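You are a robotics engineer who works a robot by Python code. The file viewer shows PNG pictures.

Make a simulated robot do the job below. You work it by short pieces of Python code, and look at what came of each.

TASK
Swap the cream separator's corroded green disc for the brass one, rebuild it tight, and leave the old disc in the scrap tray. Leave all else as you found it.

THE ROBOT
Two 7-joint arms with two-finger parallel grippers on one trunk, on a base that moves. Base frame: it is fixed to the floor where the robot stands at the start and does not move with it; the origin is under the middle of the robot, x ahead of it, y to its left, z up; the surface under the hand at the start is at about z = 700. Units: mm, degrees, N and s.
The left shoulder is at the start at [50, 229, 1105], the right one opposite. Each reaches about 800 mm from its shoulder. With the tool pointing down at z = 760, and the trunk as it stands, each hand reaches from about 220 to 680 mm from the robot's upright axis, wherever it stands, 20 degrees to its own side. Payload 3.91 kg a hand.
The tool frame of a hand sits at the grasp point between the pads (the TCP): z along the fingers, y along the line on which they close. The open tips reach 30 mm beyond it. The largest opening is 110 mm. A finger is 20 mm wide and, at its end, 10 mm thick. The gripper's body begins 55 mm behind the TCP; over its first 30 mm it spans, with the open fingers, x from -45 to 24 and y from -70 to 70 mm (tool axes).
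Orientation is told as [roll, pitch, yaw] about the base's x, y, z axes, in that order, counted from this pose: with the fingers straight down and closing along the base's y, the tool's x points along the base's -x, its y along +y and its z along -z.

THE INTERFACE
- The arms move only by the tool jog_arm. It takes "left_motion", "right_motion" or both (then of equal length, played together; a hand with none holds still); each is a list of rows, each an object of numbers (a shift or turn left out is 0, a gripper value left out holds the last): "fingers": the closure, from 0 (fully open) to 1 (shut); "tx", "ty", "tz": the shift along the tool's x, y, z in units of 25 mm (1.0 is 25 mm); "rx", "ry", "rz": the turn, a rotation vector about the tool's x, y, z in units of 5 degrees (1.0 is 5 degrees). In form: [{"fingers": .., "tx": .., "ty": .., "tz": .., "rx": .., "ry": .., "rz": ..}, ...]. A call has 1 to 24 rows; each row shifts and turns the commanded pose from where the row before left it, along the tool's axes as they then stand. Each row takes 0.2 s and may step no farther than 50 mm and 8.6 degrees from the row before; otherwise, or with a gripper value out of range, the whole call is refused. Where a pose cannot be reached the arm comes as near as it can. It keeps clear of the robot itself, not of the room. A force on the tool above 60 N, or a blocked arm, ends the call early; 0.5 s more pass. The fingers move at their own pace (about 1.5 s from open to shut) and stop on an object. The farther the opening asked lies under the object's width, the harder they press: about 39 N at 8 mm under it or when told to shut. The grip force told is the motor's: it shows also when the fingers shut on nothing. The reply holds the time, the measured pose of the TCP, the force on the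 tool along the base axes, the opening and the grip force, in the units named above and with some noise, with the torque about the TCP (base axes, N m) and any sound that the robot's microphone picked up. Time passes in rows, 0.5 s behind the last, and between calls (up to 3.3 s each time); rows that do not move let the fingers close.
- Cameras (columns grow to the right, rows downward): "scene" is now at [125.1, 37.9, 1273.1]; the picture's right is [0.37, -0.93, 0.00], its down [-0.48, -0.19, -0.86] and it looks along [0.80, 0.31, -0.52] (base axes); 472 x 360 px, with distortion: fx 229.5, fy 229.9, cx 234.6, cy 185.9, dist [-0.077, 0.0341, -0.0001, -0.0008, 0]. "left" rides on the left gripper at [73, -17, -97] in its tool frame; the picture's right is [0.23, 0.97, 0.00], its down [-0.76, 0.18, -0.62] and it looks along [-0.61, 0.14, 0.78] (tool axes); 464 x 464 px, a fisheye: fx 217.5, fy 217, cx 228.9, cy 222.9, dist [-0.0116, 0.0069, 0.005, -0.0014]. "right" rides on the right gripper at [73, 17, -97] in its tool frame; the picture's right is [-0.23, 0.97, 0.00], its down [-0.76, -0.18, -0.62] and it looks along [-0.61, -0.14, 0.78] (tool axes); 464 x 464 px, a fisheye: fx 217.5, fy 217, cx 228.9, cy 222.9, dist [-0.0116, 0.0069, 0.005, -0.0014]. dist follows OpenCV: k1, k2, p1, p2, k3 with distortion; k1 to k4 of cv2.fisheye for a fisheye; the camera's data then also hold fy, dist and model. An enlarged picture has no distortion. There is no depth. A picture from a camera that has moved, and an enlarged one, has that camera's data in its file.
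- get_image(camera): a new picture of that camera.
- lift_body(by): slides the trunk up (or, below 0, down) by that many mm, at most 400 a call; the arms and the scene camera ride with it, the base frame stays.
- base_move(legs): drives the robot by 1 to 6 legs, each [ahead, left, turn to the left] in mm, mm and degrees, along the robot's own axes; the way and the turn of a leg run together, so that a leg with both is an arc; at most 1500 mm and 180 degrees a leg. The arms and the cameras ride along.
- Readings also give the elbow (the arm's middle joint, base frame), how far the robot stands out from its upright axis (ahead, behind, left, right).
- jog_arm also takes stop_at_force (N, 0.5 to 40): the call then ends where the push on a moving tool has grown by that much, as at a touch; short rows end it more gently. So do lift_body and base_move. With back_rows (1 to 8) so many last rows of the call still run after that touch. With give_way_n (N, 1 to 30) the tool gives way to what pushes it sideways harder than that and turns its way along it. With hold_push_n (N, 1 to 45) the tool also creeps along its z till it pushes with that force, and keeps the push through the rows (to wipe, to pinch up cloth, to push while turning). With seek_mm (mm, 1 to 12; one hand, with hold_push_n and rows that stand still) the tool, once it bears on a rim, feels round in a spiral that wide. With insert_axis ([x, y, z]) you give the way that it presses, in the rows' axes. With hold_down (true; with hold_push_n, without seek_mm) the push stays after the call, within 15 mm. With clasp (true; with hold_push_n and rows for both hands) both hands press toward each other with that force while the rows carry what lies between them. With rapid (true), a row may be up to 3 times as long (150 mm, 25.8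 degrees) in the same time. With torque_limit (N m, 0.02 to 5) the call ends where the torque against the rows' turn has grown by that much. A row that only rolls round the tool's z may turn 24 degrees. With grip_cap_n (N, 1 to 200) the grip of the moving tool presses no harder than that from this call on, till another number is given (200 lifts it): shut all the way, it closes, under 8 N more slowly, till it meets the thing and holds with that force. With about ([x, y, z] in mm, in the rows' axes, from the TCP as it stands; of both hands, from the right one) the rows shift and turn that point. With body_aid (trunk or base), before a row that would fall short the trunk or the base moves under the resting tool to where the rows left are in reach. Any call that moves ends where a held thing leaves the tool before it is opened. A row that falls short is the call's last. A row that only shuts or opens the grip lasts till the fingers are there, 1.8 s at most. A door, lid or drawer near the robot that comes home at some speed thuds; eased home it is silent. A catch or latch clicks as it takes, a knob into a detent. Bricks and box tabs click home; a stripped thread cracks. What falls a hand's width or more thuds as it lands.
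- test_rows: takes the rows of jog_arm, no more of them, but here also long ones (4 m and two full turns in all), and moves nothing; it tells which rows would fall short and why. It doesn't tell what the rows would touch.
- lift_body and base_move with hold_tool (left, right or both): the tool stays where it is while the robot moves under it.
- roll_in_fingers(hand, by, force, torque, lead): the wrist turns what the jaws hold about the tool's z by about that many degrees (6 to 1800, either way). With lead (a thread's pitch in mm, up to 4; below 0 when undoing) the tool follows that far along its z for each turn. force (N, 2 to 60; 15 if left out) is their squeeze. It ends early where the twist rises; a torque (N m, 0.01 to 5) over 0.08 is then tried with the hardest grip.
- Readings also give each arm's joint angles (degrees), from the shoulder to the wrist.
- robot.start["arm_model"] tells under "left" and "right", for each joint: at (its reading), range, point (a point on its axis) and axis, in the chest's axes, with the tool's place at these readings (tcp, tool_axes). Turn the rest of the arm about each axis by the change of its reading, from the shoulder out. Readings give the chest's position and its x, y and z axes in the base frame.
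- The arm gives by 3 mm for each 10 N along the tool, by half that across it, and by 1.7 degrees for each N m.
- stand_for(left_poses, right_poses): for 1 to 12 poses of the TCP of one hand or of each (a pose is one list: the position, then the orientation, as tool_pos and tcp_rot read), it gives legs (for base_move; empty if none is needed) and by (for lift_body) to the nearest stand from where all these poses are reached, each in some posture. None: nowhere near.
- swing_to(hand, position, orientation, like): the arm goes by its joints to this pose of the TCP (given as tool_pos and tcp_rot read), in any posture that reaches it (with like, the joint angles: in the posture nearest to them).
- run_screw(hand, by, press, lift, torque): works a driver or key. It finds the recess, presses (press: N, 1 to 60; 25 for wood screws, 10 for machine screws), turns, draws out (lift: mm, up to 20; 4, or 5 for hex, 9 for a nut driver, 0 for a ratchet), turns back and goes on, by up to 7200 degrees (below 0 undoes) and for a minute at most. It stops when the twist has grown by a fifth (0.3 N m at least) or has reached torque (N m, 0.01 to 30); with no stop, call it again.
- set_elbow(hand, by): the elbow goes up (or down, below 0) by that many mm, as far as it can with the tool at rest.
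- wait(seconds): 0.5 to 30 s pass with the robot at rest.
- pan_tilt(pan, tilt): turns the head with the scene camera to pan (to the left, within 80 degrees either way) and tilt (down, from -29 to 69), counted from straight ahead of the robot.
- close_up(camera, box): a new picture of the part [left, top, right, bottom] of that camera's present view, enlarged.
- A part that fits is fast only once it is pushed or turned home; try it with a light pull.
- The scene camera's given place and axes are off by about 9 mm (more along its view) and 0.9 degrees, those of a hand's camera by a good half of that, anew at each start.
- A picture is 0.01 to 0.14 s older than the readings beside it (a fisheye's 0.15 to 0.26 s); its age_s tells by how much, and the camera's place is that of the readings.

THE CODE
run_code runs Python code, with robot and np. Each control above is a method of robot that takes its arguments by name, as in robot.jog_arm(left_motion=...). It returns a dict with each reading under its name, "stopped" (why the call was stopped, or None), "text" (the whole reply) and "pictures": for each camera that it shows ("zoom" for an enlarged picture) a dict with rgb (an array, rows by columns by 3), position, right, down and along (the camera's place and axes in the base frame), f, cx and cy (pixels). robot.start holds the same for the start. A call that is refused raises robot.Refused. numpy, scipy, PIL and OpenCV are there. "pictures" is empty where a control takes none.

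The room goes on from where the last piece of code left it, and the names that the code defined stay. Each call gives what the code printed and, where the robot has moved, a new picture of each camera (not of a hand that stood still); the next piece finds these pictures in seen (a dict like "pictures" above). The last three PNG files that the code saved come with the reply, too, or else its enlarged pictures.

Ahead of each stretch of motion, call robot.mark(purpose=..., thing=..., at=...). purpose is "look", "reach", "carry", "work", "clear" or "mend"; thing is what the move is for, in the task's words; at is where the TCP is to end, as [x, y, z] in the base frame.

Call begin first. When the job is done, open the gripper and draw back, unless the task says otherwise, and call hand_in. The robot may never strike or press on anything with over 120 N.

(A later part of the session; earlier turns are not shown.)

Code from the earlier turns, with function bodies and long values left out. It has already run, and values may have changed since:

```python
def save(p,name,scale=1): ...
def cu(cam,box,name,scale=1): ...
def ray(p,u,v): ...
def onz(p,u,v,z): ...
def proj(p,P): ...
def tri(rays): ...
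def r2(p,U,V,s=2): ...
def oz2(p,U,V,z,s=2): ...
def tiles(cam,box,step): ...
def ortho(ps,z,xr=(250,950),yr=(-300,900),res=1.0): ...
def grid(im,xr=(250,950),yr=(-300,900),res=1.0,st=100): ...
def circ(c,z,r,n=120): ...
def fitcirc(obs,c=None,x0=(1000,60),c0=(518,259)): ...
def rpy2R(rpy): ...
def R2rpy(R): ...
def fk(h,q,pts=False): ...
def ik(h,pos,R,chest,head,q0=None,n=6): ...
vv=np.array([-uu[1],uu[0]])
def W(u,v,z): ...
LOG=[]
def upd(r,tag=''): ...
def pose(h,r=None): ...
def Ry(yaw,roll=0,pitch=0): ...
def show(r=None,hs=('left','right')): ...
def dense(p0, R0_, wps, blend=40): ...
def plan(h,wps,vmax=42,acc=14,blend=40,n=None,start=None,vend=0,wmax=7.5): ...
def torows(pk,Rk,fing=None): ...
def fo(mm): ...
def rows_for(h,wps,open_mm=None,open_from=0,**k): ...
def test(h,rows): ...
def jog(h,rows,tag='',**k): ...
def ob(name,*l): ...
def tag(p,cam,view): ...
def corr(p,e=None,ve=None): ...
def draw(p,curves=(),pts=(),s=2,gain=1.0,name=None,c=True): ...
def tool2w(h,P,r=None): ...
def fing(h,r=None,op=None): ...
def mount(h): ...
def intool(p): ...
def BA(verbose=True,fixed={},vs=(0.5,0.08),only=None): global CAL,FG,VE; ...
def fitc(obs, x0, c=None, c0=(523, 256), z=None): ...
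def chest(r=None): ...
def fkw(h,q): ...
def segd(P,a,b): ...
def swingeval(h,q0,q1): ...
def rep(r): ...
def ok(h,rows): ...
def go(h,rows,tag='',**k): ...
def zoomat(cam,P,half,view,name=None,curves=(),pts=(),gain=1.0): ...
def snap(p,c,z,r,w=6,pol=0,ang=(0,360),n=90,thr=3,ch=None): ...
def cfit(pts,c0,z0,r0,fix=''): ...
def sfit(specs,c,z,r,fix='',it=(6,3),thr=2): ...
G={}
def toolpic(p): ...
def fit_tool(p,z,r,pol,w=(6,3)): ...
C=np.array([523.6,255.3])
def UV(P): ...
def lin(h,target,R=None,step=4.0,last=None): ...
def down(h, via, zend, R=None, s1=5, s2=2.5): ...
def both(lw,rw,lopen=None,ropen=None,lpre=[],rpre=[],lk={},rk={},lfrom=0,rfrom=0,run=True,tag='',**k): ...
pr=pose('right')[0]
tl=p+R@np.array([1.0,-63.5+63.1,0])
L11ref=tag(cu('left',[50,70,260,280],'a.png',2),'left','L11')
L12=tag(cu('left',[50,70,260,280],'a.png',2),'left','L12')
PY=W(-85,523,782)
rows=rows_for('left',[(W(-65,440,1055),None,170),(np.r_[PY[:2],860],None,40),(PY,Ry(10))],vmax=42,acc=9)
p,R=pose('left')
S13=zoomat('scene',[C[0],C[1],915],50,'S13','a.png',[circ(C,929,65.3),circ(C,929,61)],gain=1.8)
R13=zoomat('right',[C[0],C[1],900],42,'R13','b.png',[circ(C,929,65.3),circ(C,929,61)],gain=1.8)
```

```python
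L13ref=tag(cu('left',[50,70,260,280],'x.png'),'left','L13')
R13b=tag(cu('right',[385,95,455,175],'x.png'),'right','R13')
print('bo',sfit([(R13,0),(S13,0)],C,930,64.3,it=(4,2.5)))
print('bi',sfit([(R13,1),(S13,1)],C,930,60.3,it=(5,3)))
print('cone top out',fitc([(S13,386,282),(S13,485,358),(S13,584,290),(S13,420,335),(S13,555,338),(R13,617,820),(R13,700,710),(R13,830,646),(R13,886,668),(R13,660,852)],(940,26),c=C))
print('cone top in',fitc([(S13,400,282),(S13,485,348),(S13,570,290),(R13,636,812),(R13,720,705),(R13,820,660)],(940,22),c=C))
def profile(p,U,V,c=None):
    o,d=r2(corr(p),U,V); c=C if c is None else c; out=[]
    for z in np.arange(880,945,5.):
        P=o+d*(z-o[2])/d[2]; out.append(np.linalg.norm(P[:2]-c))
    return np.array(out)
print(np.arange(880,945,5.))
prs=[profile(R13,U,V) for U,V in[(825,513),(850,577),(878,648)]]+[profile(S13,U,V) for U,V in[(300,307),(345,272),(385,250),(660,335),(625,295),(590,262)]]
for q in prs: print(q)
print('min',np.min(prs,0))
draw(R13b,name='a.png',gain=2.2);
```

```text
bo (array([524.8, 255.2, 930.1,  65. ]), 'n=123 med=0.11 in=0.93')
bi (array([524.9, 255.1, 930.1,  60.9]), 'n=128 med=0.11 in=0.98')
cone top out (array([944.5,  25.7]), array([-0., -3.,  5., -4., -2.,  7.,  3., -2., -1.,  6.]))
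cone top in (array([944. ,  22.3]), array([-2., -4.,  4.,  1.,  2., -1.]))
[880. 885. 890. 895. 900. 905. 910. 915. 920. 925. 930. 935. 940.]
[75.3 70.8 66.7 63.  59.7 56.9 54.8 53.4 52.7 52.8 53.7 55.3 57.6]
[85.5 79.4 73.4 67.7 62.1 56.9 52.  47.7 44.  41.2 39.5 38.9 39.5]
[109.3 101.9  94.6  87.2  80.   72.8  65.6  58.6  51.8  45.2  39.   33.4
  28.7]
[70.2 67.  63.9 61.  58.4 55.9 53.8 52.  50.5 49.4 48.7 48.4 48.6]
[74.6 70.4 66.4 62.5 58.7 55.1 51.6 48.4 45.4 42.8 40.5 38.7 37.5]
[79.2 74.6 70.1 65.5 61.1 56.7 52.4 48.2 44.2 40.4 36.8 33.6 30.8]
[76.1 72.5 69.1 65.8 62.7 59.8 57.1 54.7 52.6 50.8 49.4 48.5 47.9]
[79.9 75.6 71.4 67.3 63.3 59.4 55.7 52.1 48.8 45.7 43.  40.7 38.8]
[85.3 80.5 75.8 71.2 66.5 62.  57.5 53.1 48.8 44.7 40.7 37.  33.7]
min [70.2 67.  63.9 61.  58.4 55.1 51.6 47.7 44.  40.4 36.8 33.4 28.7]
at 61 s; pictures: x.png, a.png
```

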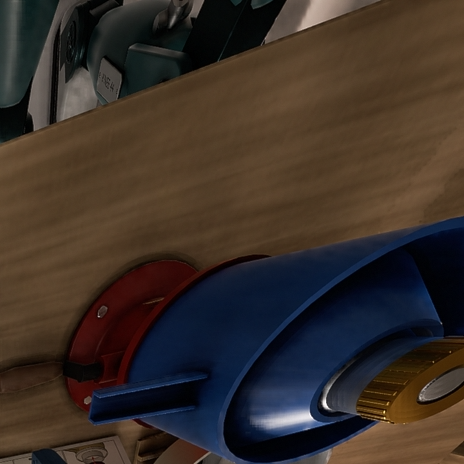

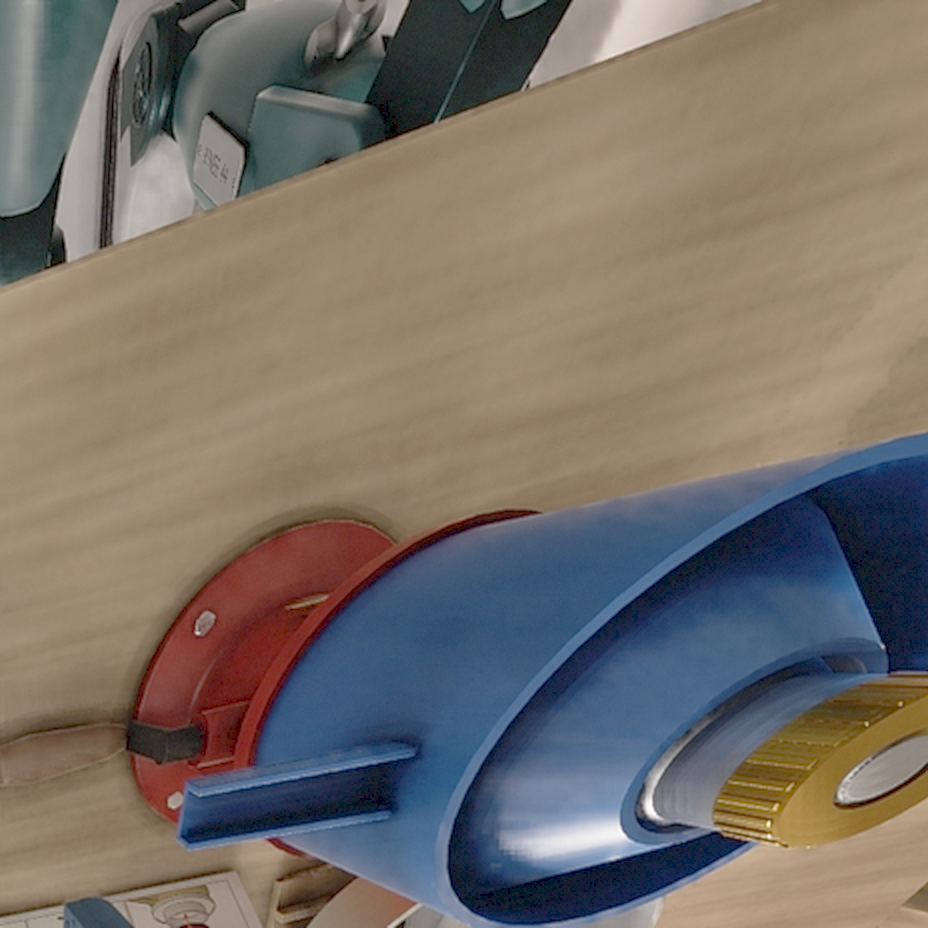

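```python
p,R=pose('left')
tb=np.array([513.9,317.2,972])
robot.mark(purpose='reach',thing='blue skim spout cover',at=[513.9,317.2,946])
rows=[{'fingers':fo(16)}]+rows_for('left',[(np.r_[p[:2],900],None,60),(np.r_[tb[:2]+90*vv,1010],None,80),(tb,Ry(10))],vmax=44,acc=10,open_mm=11,open_from=1.5)
r=go('left',rows,'blue reach'); show(hs=['left'])
L14=tag(cu('left',[60,70,250,250],'x.png'),'left','L14')
for pol,r_ in((1,61),(0,65)): print(sfit([(intool(L14),pol,(-100,100))],[0,-63],42,r_,fix='r',it=(6,3)))
draw(L14,[circ(C,930,65),circ(C,930,61)]+fing('left'),name='a.png',gain=1.8);
```

```text
t 65.3 stopped: None
  left [512.0, 318.7, 972.2] [-0.1, -0.3, 9.9] F [-0.1, 0.6, 0.9] T [0.03, -0.03, 0.01] open 11.4 g 0.0 q [106.2, 23.0, -98.0, 106.3, 103.7, -84.5, 81.7]
  chest [129.8, 211.0, 1109.0] ["left joints allow a turn about the tool's z of: [250.0, -120.0]"]
(array([ -1.5, -65.2,  42.9,  61. ]), 'n=89 med=0.09 in=0.99')
(array([ -1.4, -64.9,  42.2,  65. ]), 'n=89 med=0.07 in=0.99')
at 65 s; pictures: scene, left, x.png, a.png
```

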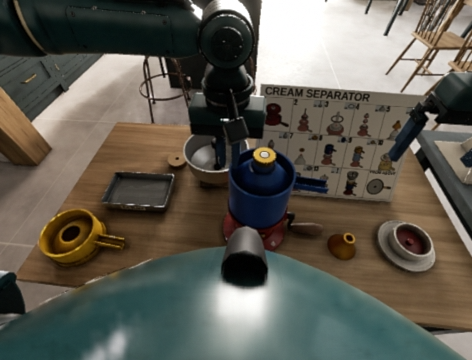

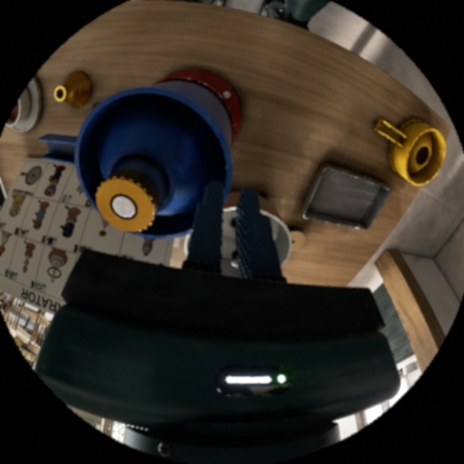

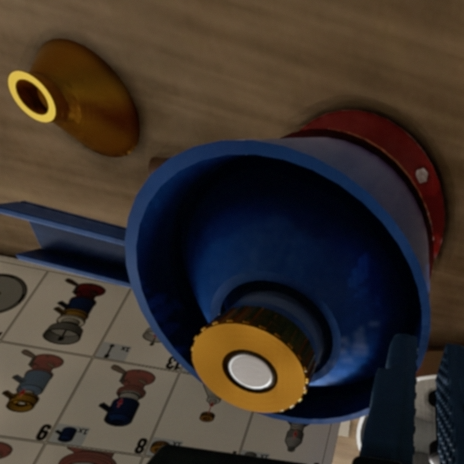

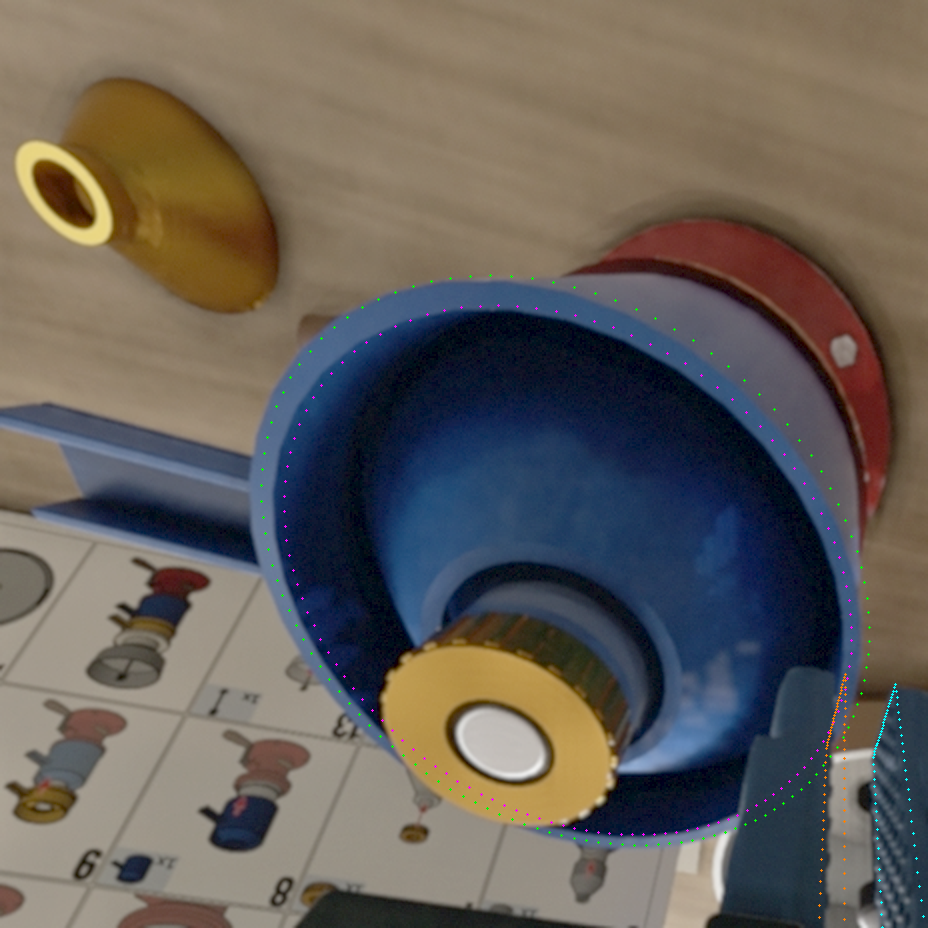

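```python
p,R=pose('left')
via=p+R@np.array([-1.5,-1.0,0]); via[2]=p[2]-8
r=go('left',down('left',via,p[2]-26.5,s1=4,s2=4),'blue down',stop_at_force=4); show(hs=['left'])
if not r['stopped']:
    r=jog('left',[{'fingers':1.0}],'blue grip'); show(hs=['left']); G['blue']=pose('left')
    L15ref=tag(cu('left',[50,70,260,280],'a.png',2),'left','L15')
    for pol,r_ in((1,61),(0,65)): print(sfit([(intool(L15ref),pol,(-100,100))],[0,-63.7],16,r_,fix='r',it=(6,3)))
    S15=zoomat('scene',[C[0],C[1],915],50,'S15','b.png',[circ(C,930,65),circ(C,930,61)],gain=1.8)
```

```text
t 67.7 stopped: stopped in row 8 (left hand): the force on the tool changed by as much as was asked; the commanded pose now lies on the row's line, as far along as the tool got
  left [513.9, 315.0, 948.8] [-0.1, -0.4, 9.9] F [-0.7, -0.1, 0.4] T [-0.01, -0.03, -0.01] open 11.4 g 0.2 q [104.3, 22.3, -100.4, 106.3, 101.2, -81.7, 82.1]
  chest [127.7, 210.0, 1107.8] ["left joints allow a turn about the tool's z of: [250.0, -90.0]", "stopped in row 8 (left hand): the force on the tool changed by as much as was asked; the commanded pose now lies on the row's line, as far along as the tool got"]
at 68 s; pictures: scene, left
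```

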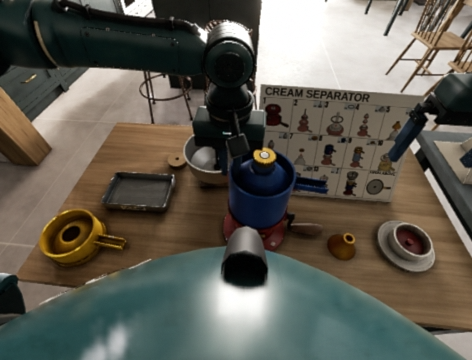

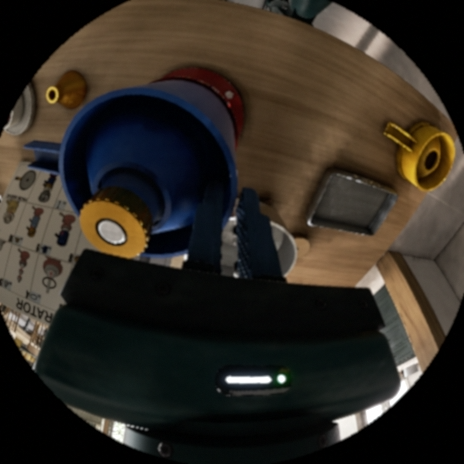

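```python
L15=tag(cu('left',[50,70,260,280],'x.png'),'left','L15')
for pol,r_ in((1,61),(0,65)): print(sfit([(intool(L15),pol,(-100,100))],[0,-62.5],19,r_,fix='r',it=(6,3)))
draw(L15,fing('left'),name='a.png',gain=1.8);
for t,d in LOG: print(t,d['left_tool_pos'],d['right_tool_pos'],d['chest position'])
```

```text
(array([  0.2, -62.6,  18.3,  61. ]), 'n=90 med=0.08 in=1.00')
(array([  0.2, -62.6,  18.1,  65. ]), 'n=85 med=0.08 in=1.00')
 [368.6, 434.4, 1132.4] [385.7, -280.2, 1160.2] [0.9, 0.6, 1104.6]
base [418.7, 702.3, 1133.0] [557.1, 0.9, 1159.3] [128.2, 210.7, 1104.8]
head [418.7, 702.5, 1133.1] [557.2, 1.1, 1159.3] [128.3, 210.9, 1104.8]
 [490.0, 411.2, 1193.4] [556.9, 1.3, 1159.5] [128.1, 211.0, 1105.3]
swing [450.4, 590.0, 1125.0] [557.1, 1.0, 1159.4] [128.2, 210.9, 1105.0]
 [523.5, 253.6, 1189.3] [557.1, 1.0, 1159.4] [128.3, 210.8, 1104.3]
plug grip [522.6, 254.8, 1121.4] [557.3, 0.9, 1159.2] [128.4, 210.8, 1104.7]
plug up [523.6, 256.5, 1213.8] [557.4, 1.1, 1159.2] [128.3, 211.2, 1104.9]
 [523.7, 256.6, 1213.6] [557.4, 1.1, 1159.2] [128.3, 211.2, 1104.9]
tank carry [681.9, 405.9, 863.7] [557.5, 1.2, 1159.2] [128.0, 211.8, 1106.6]
tank down [680.5, 407.1, 829.3] [557.4, 1.1, 1159.2] [128.5, 211.8, 1103.9]
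to chamber [475.4, 521.1, 1059.7] [522.5, 255.5, 1075.4] [128.4, 211.8, 1103.7]
chamber grip [475.2, 521.3, 1059.7] [523.6, 254.8, 1020.2] [128.3, 211.8, 1103.8]
chamber up [475.3, 521.3, 1059.7] [525.0, 255.9, 1069.9] [128.4, 211.8, 1103.8]
chamber carry [515.1, 315.2, 1040.8] [573.0, -143.4, 778.8] [128.1, 211.1, 1106.7]
chamber down [514.8, 315.6, 1040.5] [572.4, -141.8, 749.1] [129.4, 212.1, 1106.7]
yellow reach [511.7, 315.9, 984.7] [560.3, -13.1, 1030.8] [128.0, 211.1, 1105.2]
yellow grip [514.0, 315.7, 984.0] [560.3, -13.2, 1030.5] [128.0, 211.2, 1105.2]
yellow up [513.1, 316.9, 1057.0] [560.3, -13.3, 1030.3] [127.6, 210.8, 1105.5]
yellow carry [348.4, 754.4, 779.4] [560.5, -13.2, 1028.2] [129.9, 211.1, 1109.4]
yellow down [348.9, 754.3, 763.9] [560.4, -13.2, 1028.5] [129.9, 210.9, 1109.3]
blue reach [512.0, 318.7, 972.2] [560.4, -13.1, 1028.6] [129.8, 211.0, 1109.0]
blue down [513.9, 315.0, 948.8] [560.4, -13.1, 1028.6] [127.7, 210.0, 1107.8]
at 68 s; pictures: x.png, a.png
```

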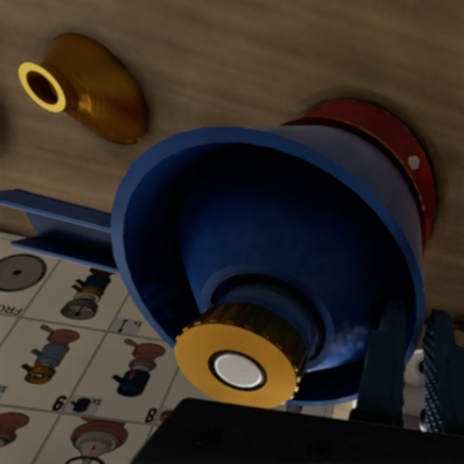

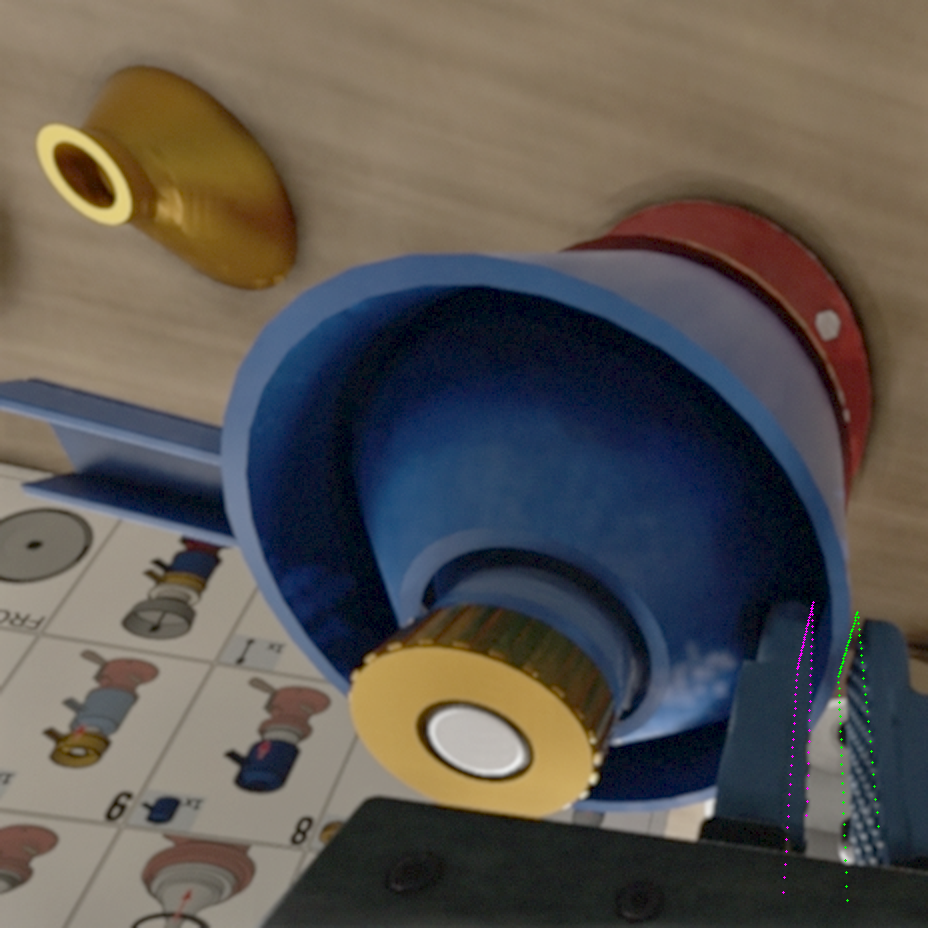

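```python
rows=[{'ty':1.1/25,'fingers':fo(7)},{'tz':0.5/25},{'tz':1.5/25},{'tz':1.5/25},{'fingers':1.0}]
r=jog('left',rows,'blue grip'); show(hs=['left']); G['blue']=pose('left')
L15ref=tag(cu('left',[50,70,260,280],'a.png',2),'left','L15b')
for pol,r_ in((1,61),(0,65)): print(sfit([(intool(L15ref),pol,(-100,100))],[0,-63.7],15,r_,fix='r',it=(6,3)))
S15=zoomat('scene',[C[0],C[1],885],55,'S15','b.png',[circ(C,930,65),circ(C,930,61)],gain=1.8)
```

```text
t 69.0 stopped: None
  left [514.5, 316.1, 946.6] [-0.1, -0.3, 10.0] F [0.3, -0.1, 0.6] T [0.0, -0.04, 0.05] open 4.1 g 39.2 q [104.0, 22.6, -100.6, 106.5, 100.8, -81.5, 82.2]
  chest [127.8, 210.1, 1107.8] ["left joints allow a turn about the tool's z of: [250.0, -90.0]"]
(array([  0.2, -63.4,  15.2,  61. ]), 'n=82 med=0.09 in=1.00')
(array([  0.3, -63.4,  15. ,  65. ]), 'n=85 med=0.07 in=0.98')
at 69 s; pictures: scene, left, a.png, b.png
```

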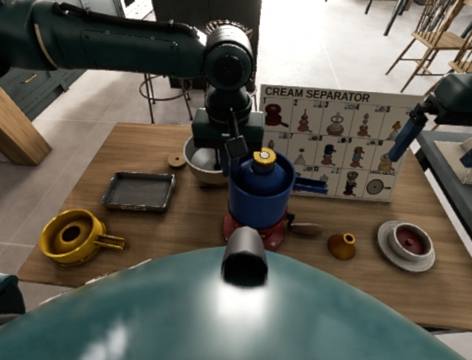

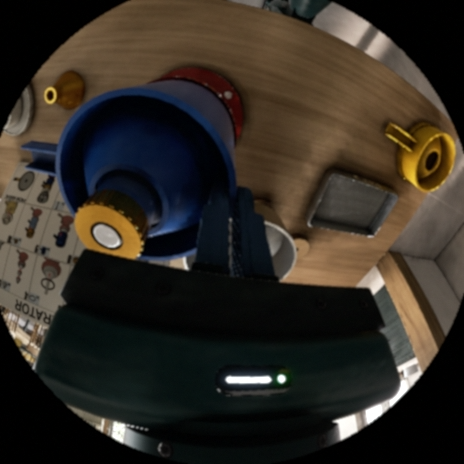

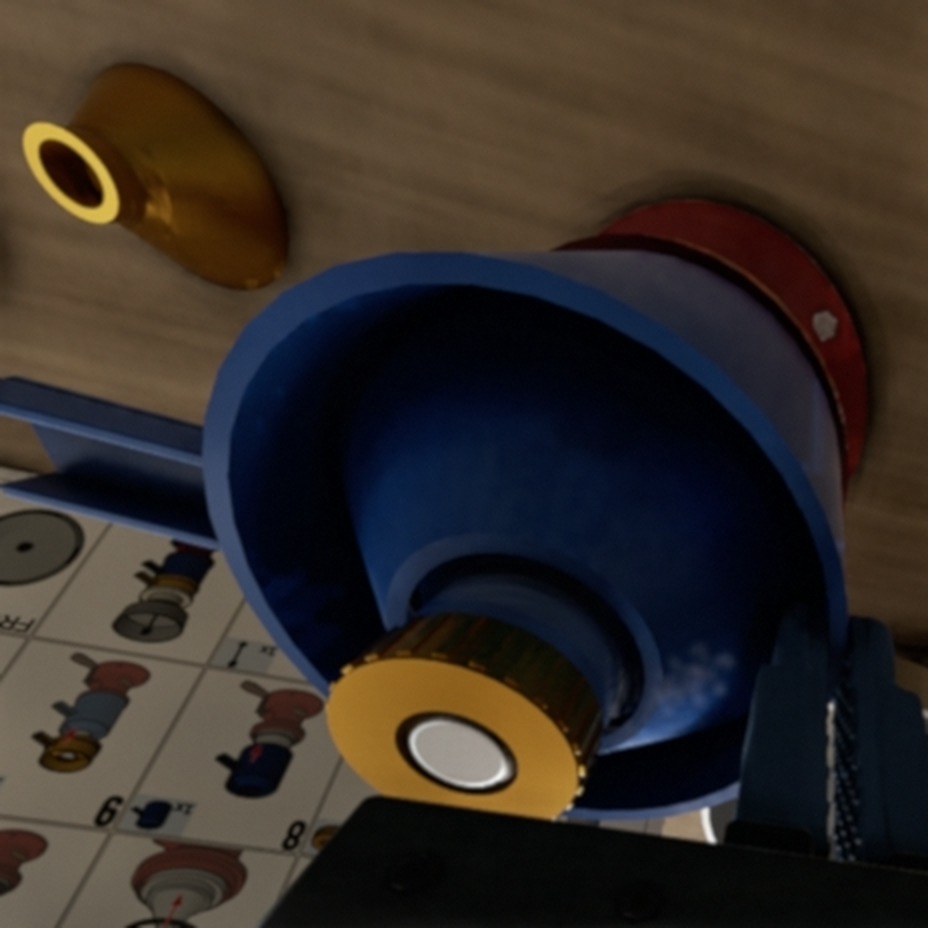

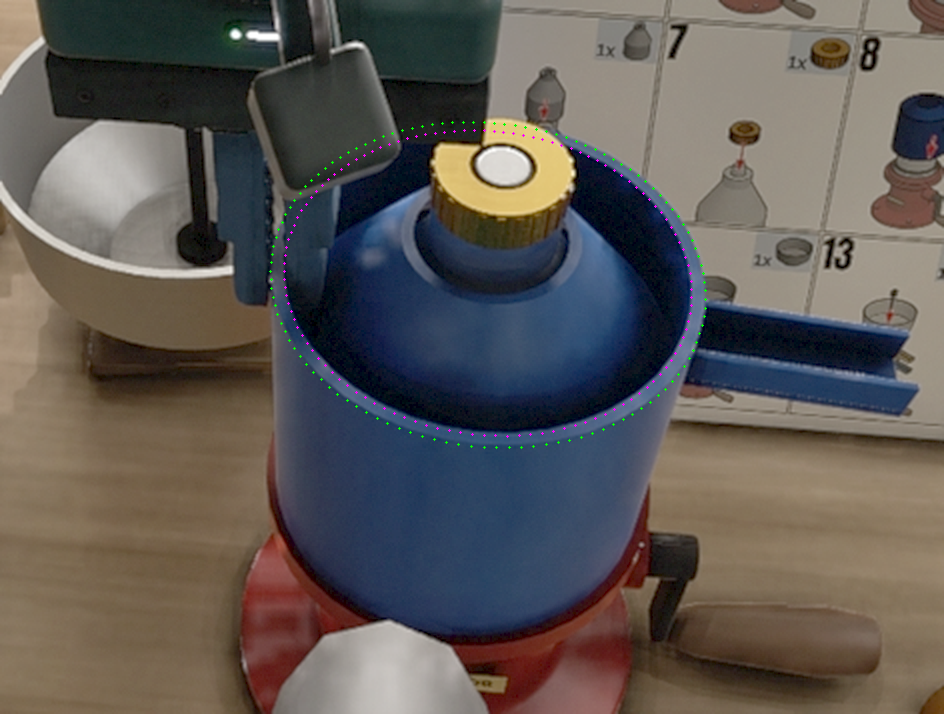

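```python
robot.mark(purpose='carry',thing='blue skim spout cover',at=list(W(-85,303,840)))
p,R=pose('left')
r=go('left',lin('left',p+[0,0,45],step=5),'blue up',stop_at_force=14); show(hs=['left'])
L16=tag(cu('left',[50,70,260,280],'a.png',2),'left','L16')
for pol,r_ in((1,61),(0,65)): print(sfit([(intool(L16),pol,(-100,100))],[0,-63.7],15,r_,fix='r',it=(6,3)))
S16=zoomat('scene',[C[0],C[1],900],60,'S16','b.png',[circ(C,975,65),circ(C,850,65)],gain=1.8)
```

```text
t 71.2 stopped: None
  left [512.9, 316.8, 991.1] [-0.2, -0.3, 9.9] F [-0.3, 1.3, -1.3] T [0.14, 0.04, 0.01] open 4.0 g 38.6 q [107.6, 23.0, -96.5, 105.3, 105.6, -86.2, 81.0]
  chest [127.8, 210.0, 1107.8] ["left joints allow a turn about the tool's z of: [250.0, -130.0]"]
(array([  0.3, -63.6,  15.8,  61. ]), 'n=84 med=0.11 in=1.00')
(array([  0.4, -63.5,  15.5,  65. ]), 'n=86 med=0.08 in=0.98')
at 71 s; pictures: scene, left, a.png, b.png
```

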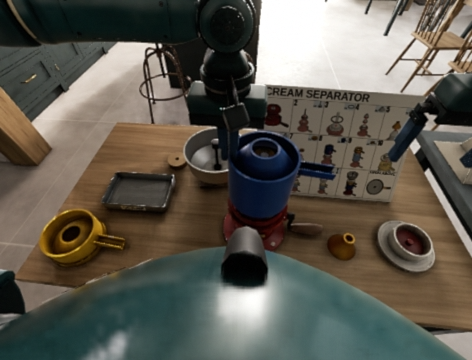

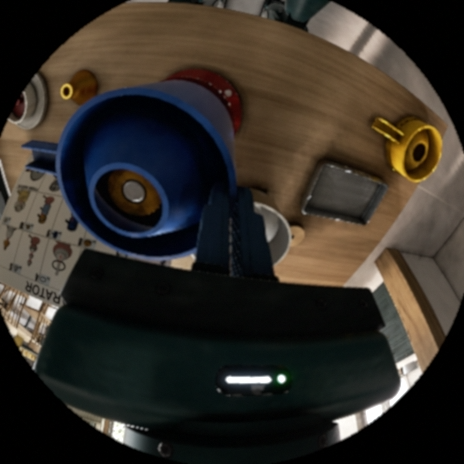

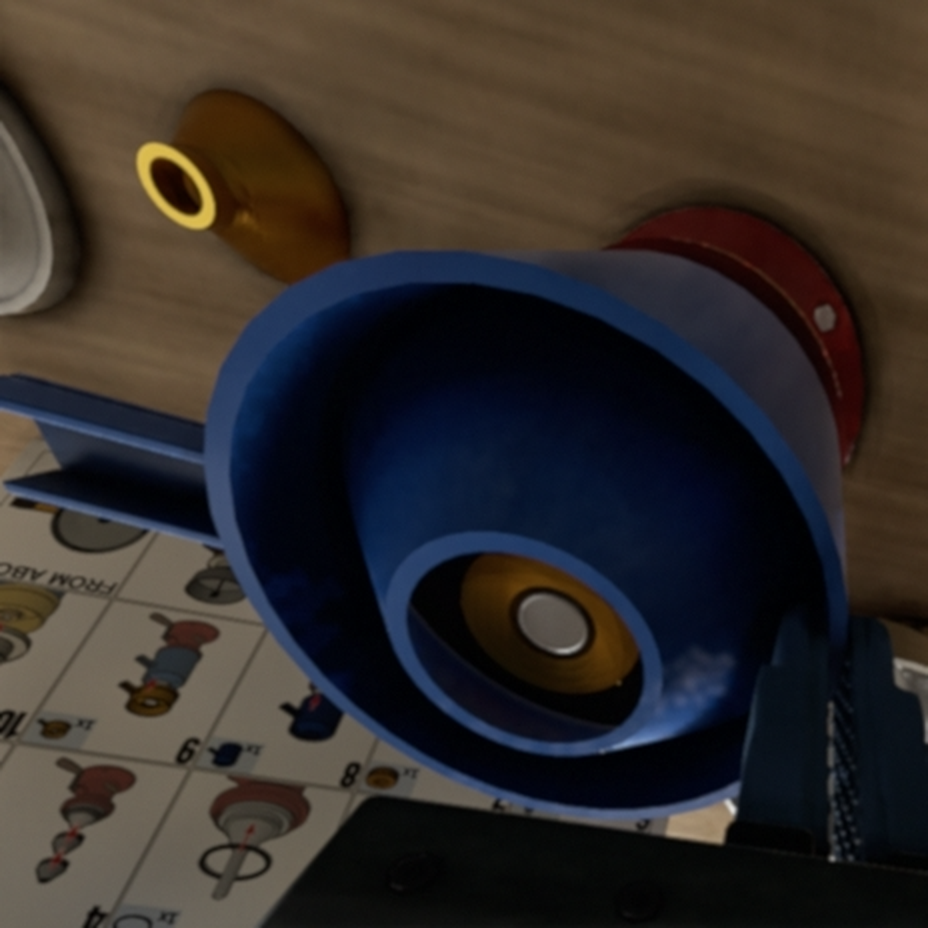

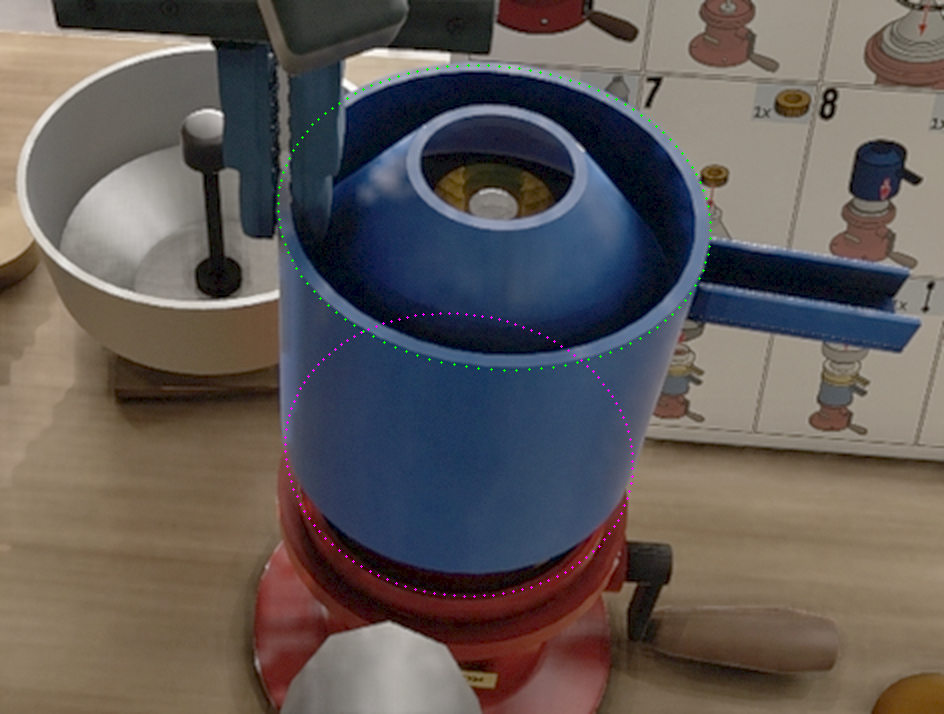

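```python
p,R=pose('left')
PB=W(-85,300,845)
wps=[(np.r_[p[:2],1145],None,28),(W(-75,290,1140),None,90),(PB,Ry(10))]
pk,_,_=plan('left',wps,vmax=38,acc=8); print(np.c_[[UV(q)-[0,63] for q in pk],pk[:,2]-126])
rows=rows_for('left',wps,vmax=38,acc=8); print(len(rows),ok('left',rows))
```

```text
[[   0.1   -0.6  865.1]
 [   0.1   -0.6  870.1]
 [   0.1   -0.6  882.6]
 [   0.1   -0.6  902.7]
 [   0.1   -0.6  930.5]
 [   0.1   -0.6  965.7]
 [  -0.4    0.9 1002.6]
 [  -9.8   29.5 1018.3]
 [ -21.4   64.8 1017.6]
 [ -33.1  100.  1016.8]
 [ -44.7  135.3 1016. ]
 [ -56.3  170.3 1012.2]
 [ -67.1  201.7  996.4]
 [ -74.5  222.2  966.8]
 [ -77.8  229.7  930.7]
 [ -79.1  231.1  893.6]
 [ -80.3  232.3  856.5]
 [ -81.6  233.6  819.4]
 [ -82.8  234.8  784.4]
 [ -83.7  235.7  756.6]
 [ -84.4  236.4  736.5]
 [ -84.8  236.8  724. ]
 [ -85.   237.   719. ]]
22 True
at 71 s; pictures: scene
```

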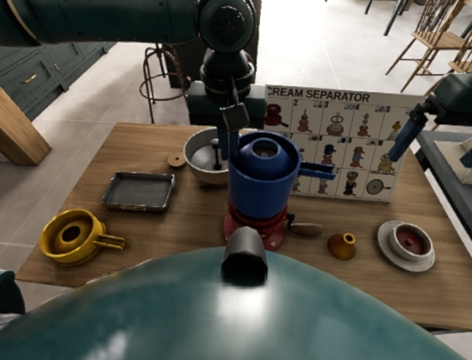

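```python
r=jog('left',rows,'blue carry'); show(hs=['left'])
p,R=pose('left')
r=go('left',down('left',[p[0],p[1],834],810),'blue set',stop_at_force=4); show(hs=['left']); G['blue_park']=pose('left')
L17ref=tag(cu('left',[50,70,260,280],'x.png'),'left','L17')
for pol,r_ in((1,61),(0,65)): print(sfit([(intool(L17ref),pol,(-100,100))],[0,-63.7],15,r_,fix='r',it=(6,3)))
S17=zoomat('scene',[C[0],C[1],885],52,'S17','a.png',gain=1.4)
R17=zoomat('right',[C[0],C[1],870],42,'R17','b.png',gain=1.5)
```

```text
t 76.1 stopped: None
  left [387.6, 536.5, 846.3] [0.2, 0.4, 9.8] F [1.1, 0.0, -1.9] T [0.13, 0.0, 0.01] open 4.0 g 38.8 q [89.2, 74.0, -106.6, 133.6, 77.8, -78.0, 61.1]
  chest [127.7, 211.6, 1111.7] ["left joints allow a turn about the tool's z of: [230.0, -110.0]"]
t 78.3 stopped: stopped in row 9 (left hand): the force on the tool changed by as much as was asked; the commanded pose now lies on the row's line, as far along as the tool got
  left [388.0, 537.3, 825.1] [0.1, -0.1, 9.9] F [-0.5, 0.1, 1.5] T [0.03, -0.09, 0.0] open 4.0 g 39.2 q [88.5, 73.2, -110.3, 132.5, 74.6, -74.5, 61.7]
  chest [127.6, 211.5, 1112.1] ["left joints allow a turn about the tool's z of: [230.0, -110.0]", "stopped in row 9 (left hand): the force on the tool changed by as much as was asked; the commanded pose now lies on the row's line, as far along as the tool got"]
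(array([  0.4, -63.4,  15.2,  61. ]), 'n=82 med=0.07 in=1.00')
(array([  0.5, -63.4,  14.9,  65. ]), 'n=85 med=0.05 in=0.99')
at 78 s; pictures: scene, left, x.png, a.png, b.png
```

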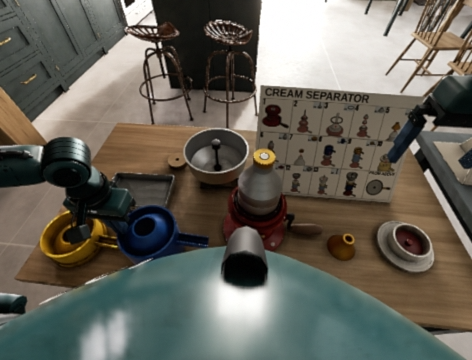

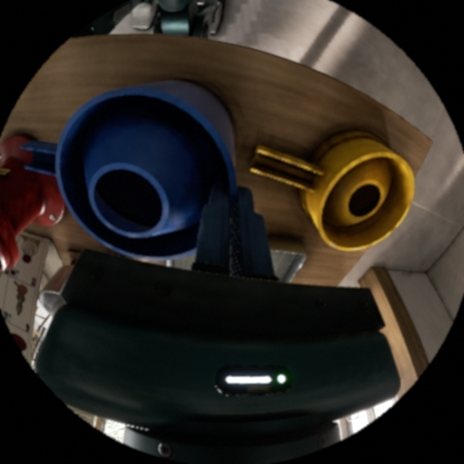

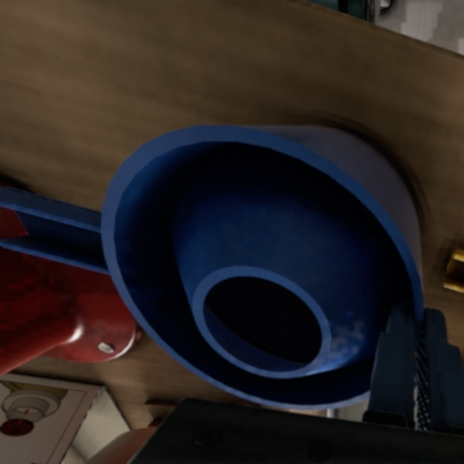

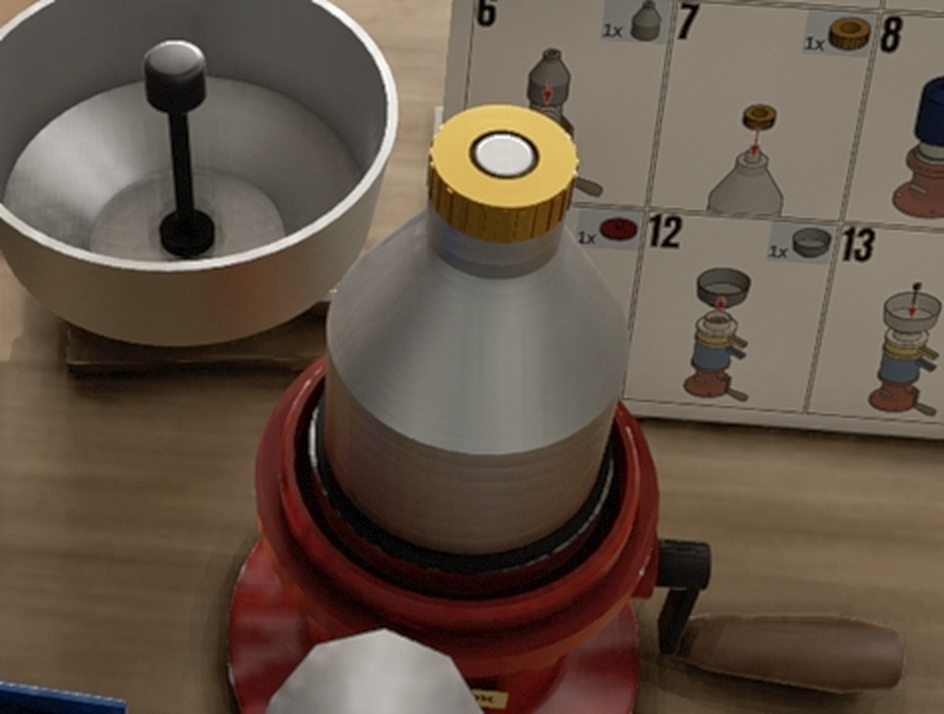

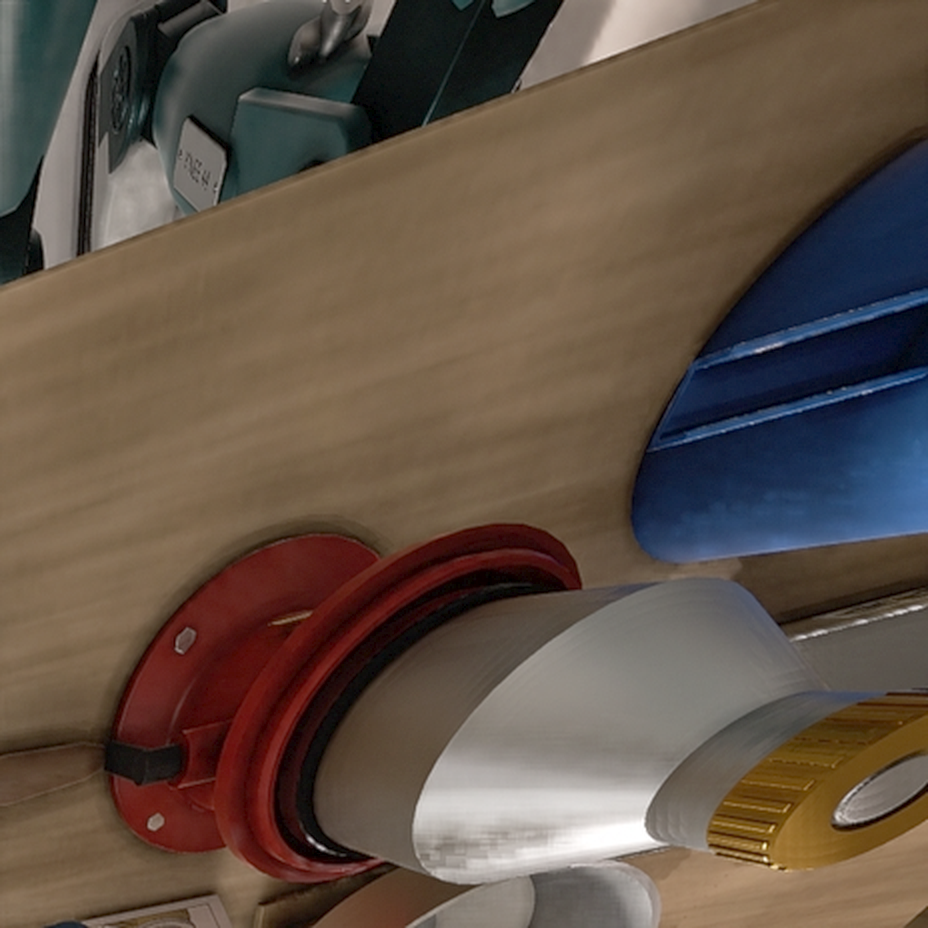

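```python
pl=pose('left')[0]
robot.mark(purpose='reach',thing='bowl nut',at=[524.3,255.3,992])
r=both([(np.r_[pl[:2],900],None,40),(W(0,270,985),Ry(10))],[(np.r_[C+[3,-70],1050],None,50),([524.3,255.3,1025],Ry(10))],lpre=[{'fingers':fo(11)}],lopen=62,lfrom=0.85,ropen=58,lk=dict(vmax=30,acc=9),rk=dict(vmax=36,acc=10),tag='to nut'); show()
R18=zoomat('right',[C[0],C[1],960],42,'R18','a.png',[circ(C,975,19.3),circ(C,975,7)],gain=1.2)
S18=zoomat('scene',[C[0],C[1],955],30,'S18','b.png',[circ(C,975,19.3),circ(C,960,19.3)],gain=1.3)
L18=zoomat('left',[C[0],C[1],880],40,'L18','c.png',gain=1.3)
```

```text
13 ['every row is in reach']
t 81.4 stopped: None
  left [476.2, 519.8, 985.4] [-0.1, 0.2, 9.9] F [0.4, 0.3, 0.4] T [-0.03, 0.02, 0.01] open 61.7 g 0.1 q [105.5, 59.6, -96.0, 117.0, 100.4, -93.0, 57.3]
  right [524.4, 254.4, 1025.9] [0.0, 0.0, 9.9] F [-0.3, 0.6, -0.5] T [0.02, 0.03, 0.0] open 57.5 g 0.1 q [114.2, 19.8, -98.6, 101.6, -67.7, 85.6, -100.8]
  chest [128.4, 210.8, 1113.0] ["left joints allow a turn about the tool's z of: [230.0, -110.0]", "right joints allow a turn about the tool's z of: [310.0, -70.0]"]
at 81 s; pictures: scene, right, left, a.png, b.png, c.png
```

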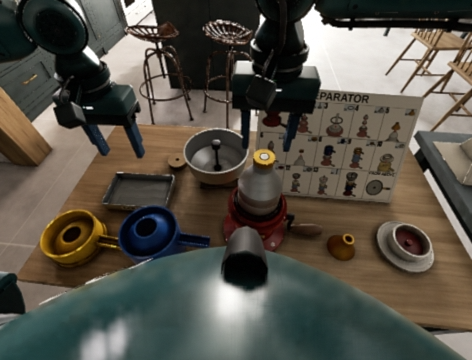

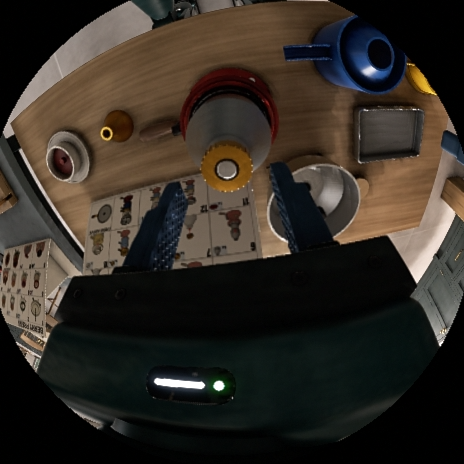

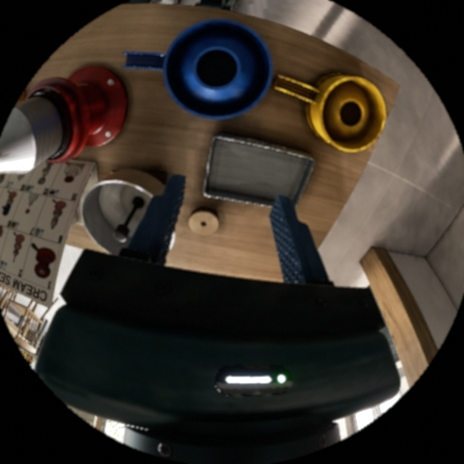

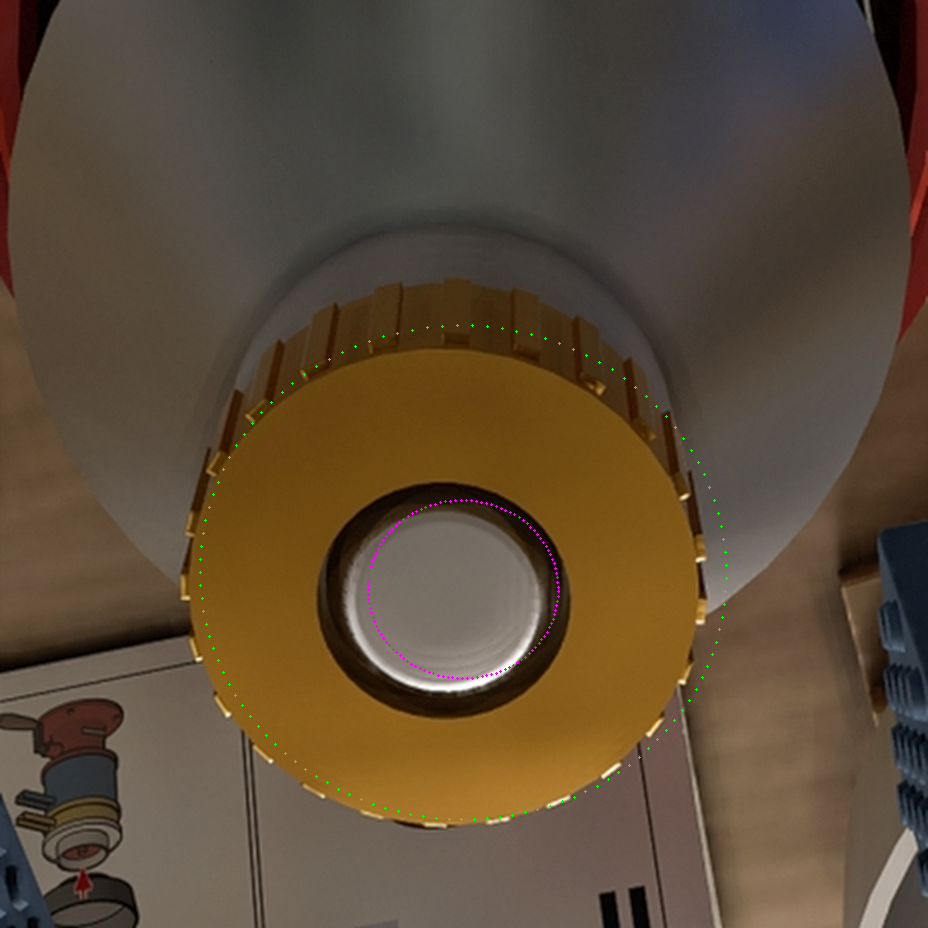

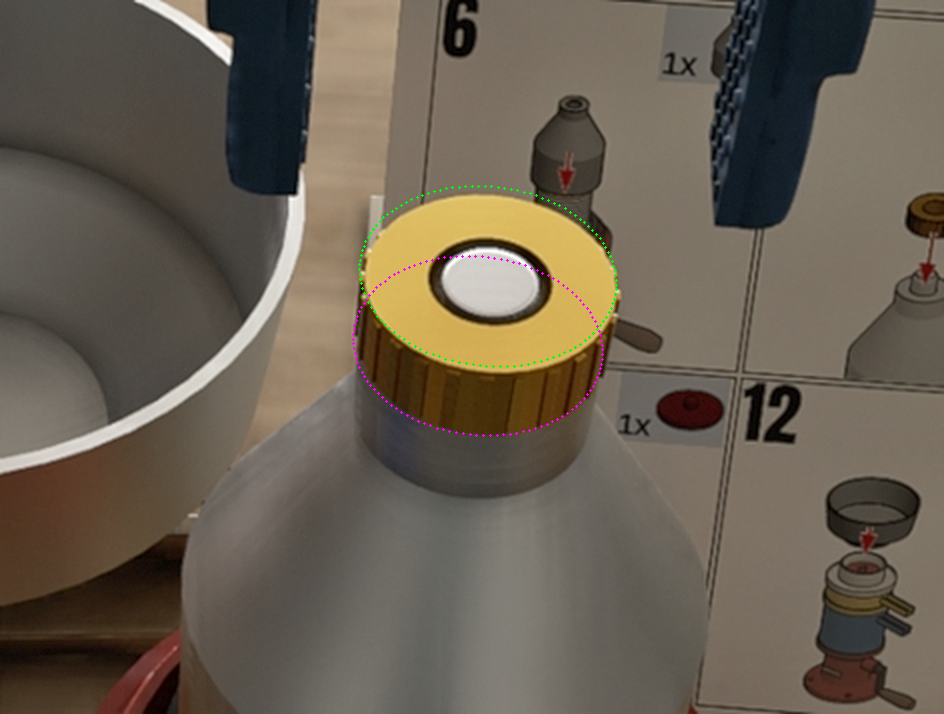

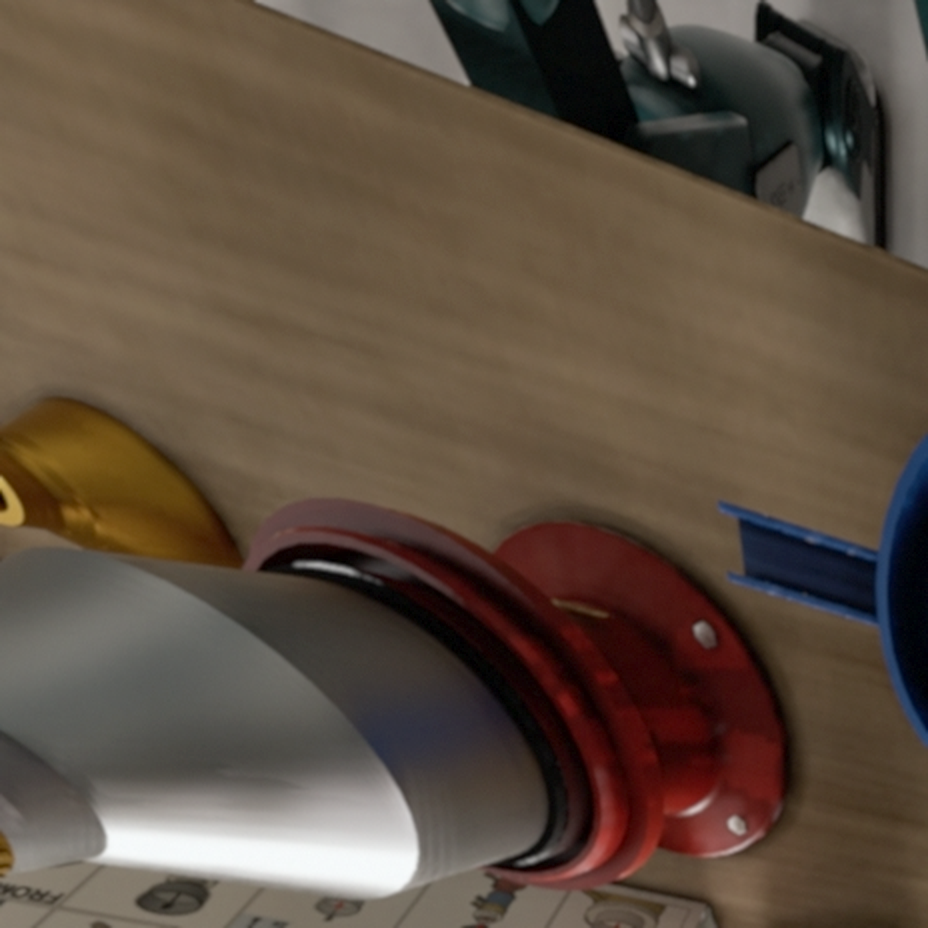

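```python
print('bore',sfit([(R18,1),(S18,1),(R17,1)],[524,254],974,9.2,it=(10,4,3)))
print('bore RS',sfit([(R18,1),(S18,1)],[524,254],974,9.2,it=(10,4,3)))
for z in (51,52,53): print('tool',sfit([(intool(R18),1)],[0,0],z,9.2,fix='z',it=(12,5,3)))
print('cam',R18['position'],'tcp from cam',R18['position']-pose('right')[1]@mount('right')['position'])
print('shoulder',sfit([(S17,0,(100,260)),(R17,0,(200,330)),(L18,0,(60,170))],C,900,45,it=(10,5,3)))
print('neck base',fitc([(S18,490,497),(S18,400,470),(S18,570,465),(R18,450,226),(R18,330,258),(R18,570,262),(R17,648,825),(R17,720,738),(L18,105,845)],(945,18),c=C))
print('hood bottom',fitc([(S17,470,555),(S17,360,505),(S17,580,505),(R17,315,790),(R17,380,675),(L18,549,800),(L18,470,660)],(835,45),c=C))
print('red inner rim',fitc([(S17,460,618),(S17,280,470),(S17,640,500),(R17,265,790),(R17,480,548),(L18,625,810)],(830,60),c=C))
print('red outer rim',fitc([(S17,460,655),(S17,256,470),(S17,660,500),(R17,216,800),(R17,480,524),(L18,660,800)],(820,70),c=C))
```

```text
bore (array([524.9, 253.8, 974.2,   9.4]), 'n=160 med=0.04 in=0.96')
bore RS (array([526. , 254.9, 971.2,   9.4]), 'n=116 med=0.03 in=1.00')
tool (array([ 1.1, -0.1, 51. ,  9.3]), 'n=89 med=0.01 in=1.00')
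tool (array([ 0.6, -0.2, 52. ,  9.4]), 'n=89 med=0.01 in=1.00')
tool (array([ 0.2, -0.3, 53. ,  9.5]), 'n=89 med=0.01 in=1.00')
cam [ 450.8  258.7 1123.4] tcp from cam [ 525.6  254.5 1026.1]
shoulder (array([524.7, 254.8, 900.1,  46.1]), 'n=266 med=0.12 in=0.99')
neck base (array([943.5,  17.3]), array([  1.,  -4.,   9.,  -8.,   9., -14.,   7.,  -7.,   6.]))
hood bottom (array([842.4,  44. ]), array([-0., -4.,  1.,  1., -3.,  0.,  2.]))
red inner rim (array([832.1,  60.8]), array([-1., -2.,  0., -2.,  2., 14.]))
red outer rim (array([812.9,  69.3]), array([-17.,  -1.,   4.,   5.,  -1.,   1.]))
at 81 s; pictures: none, as the robot has not moved
```

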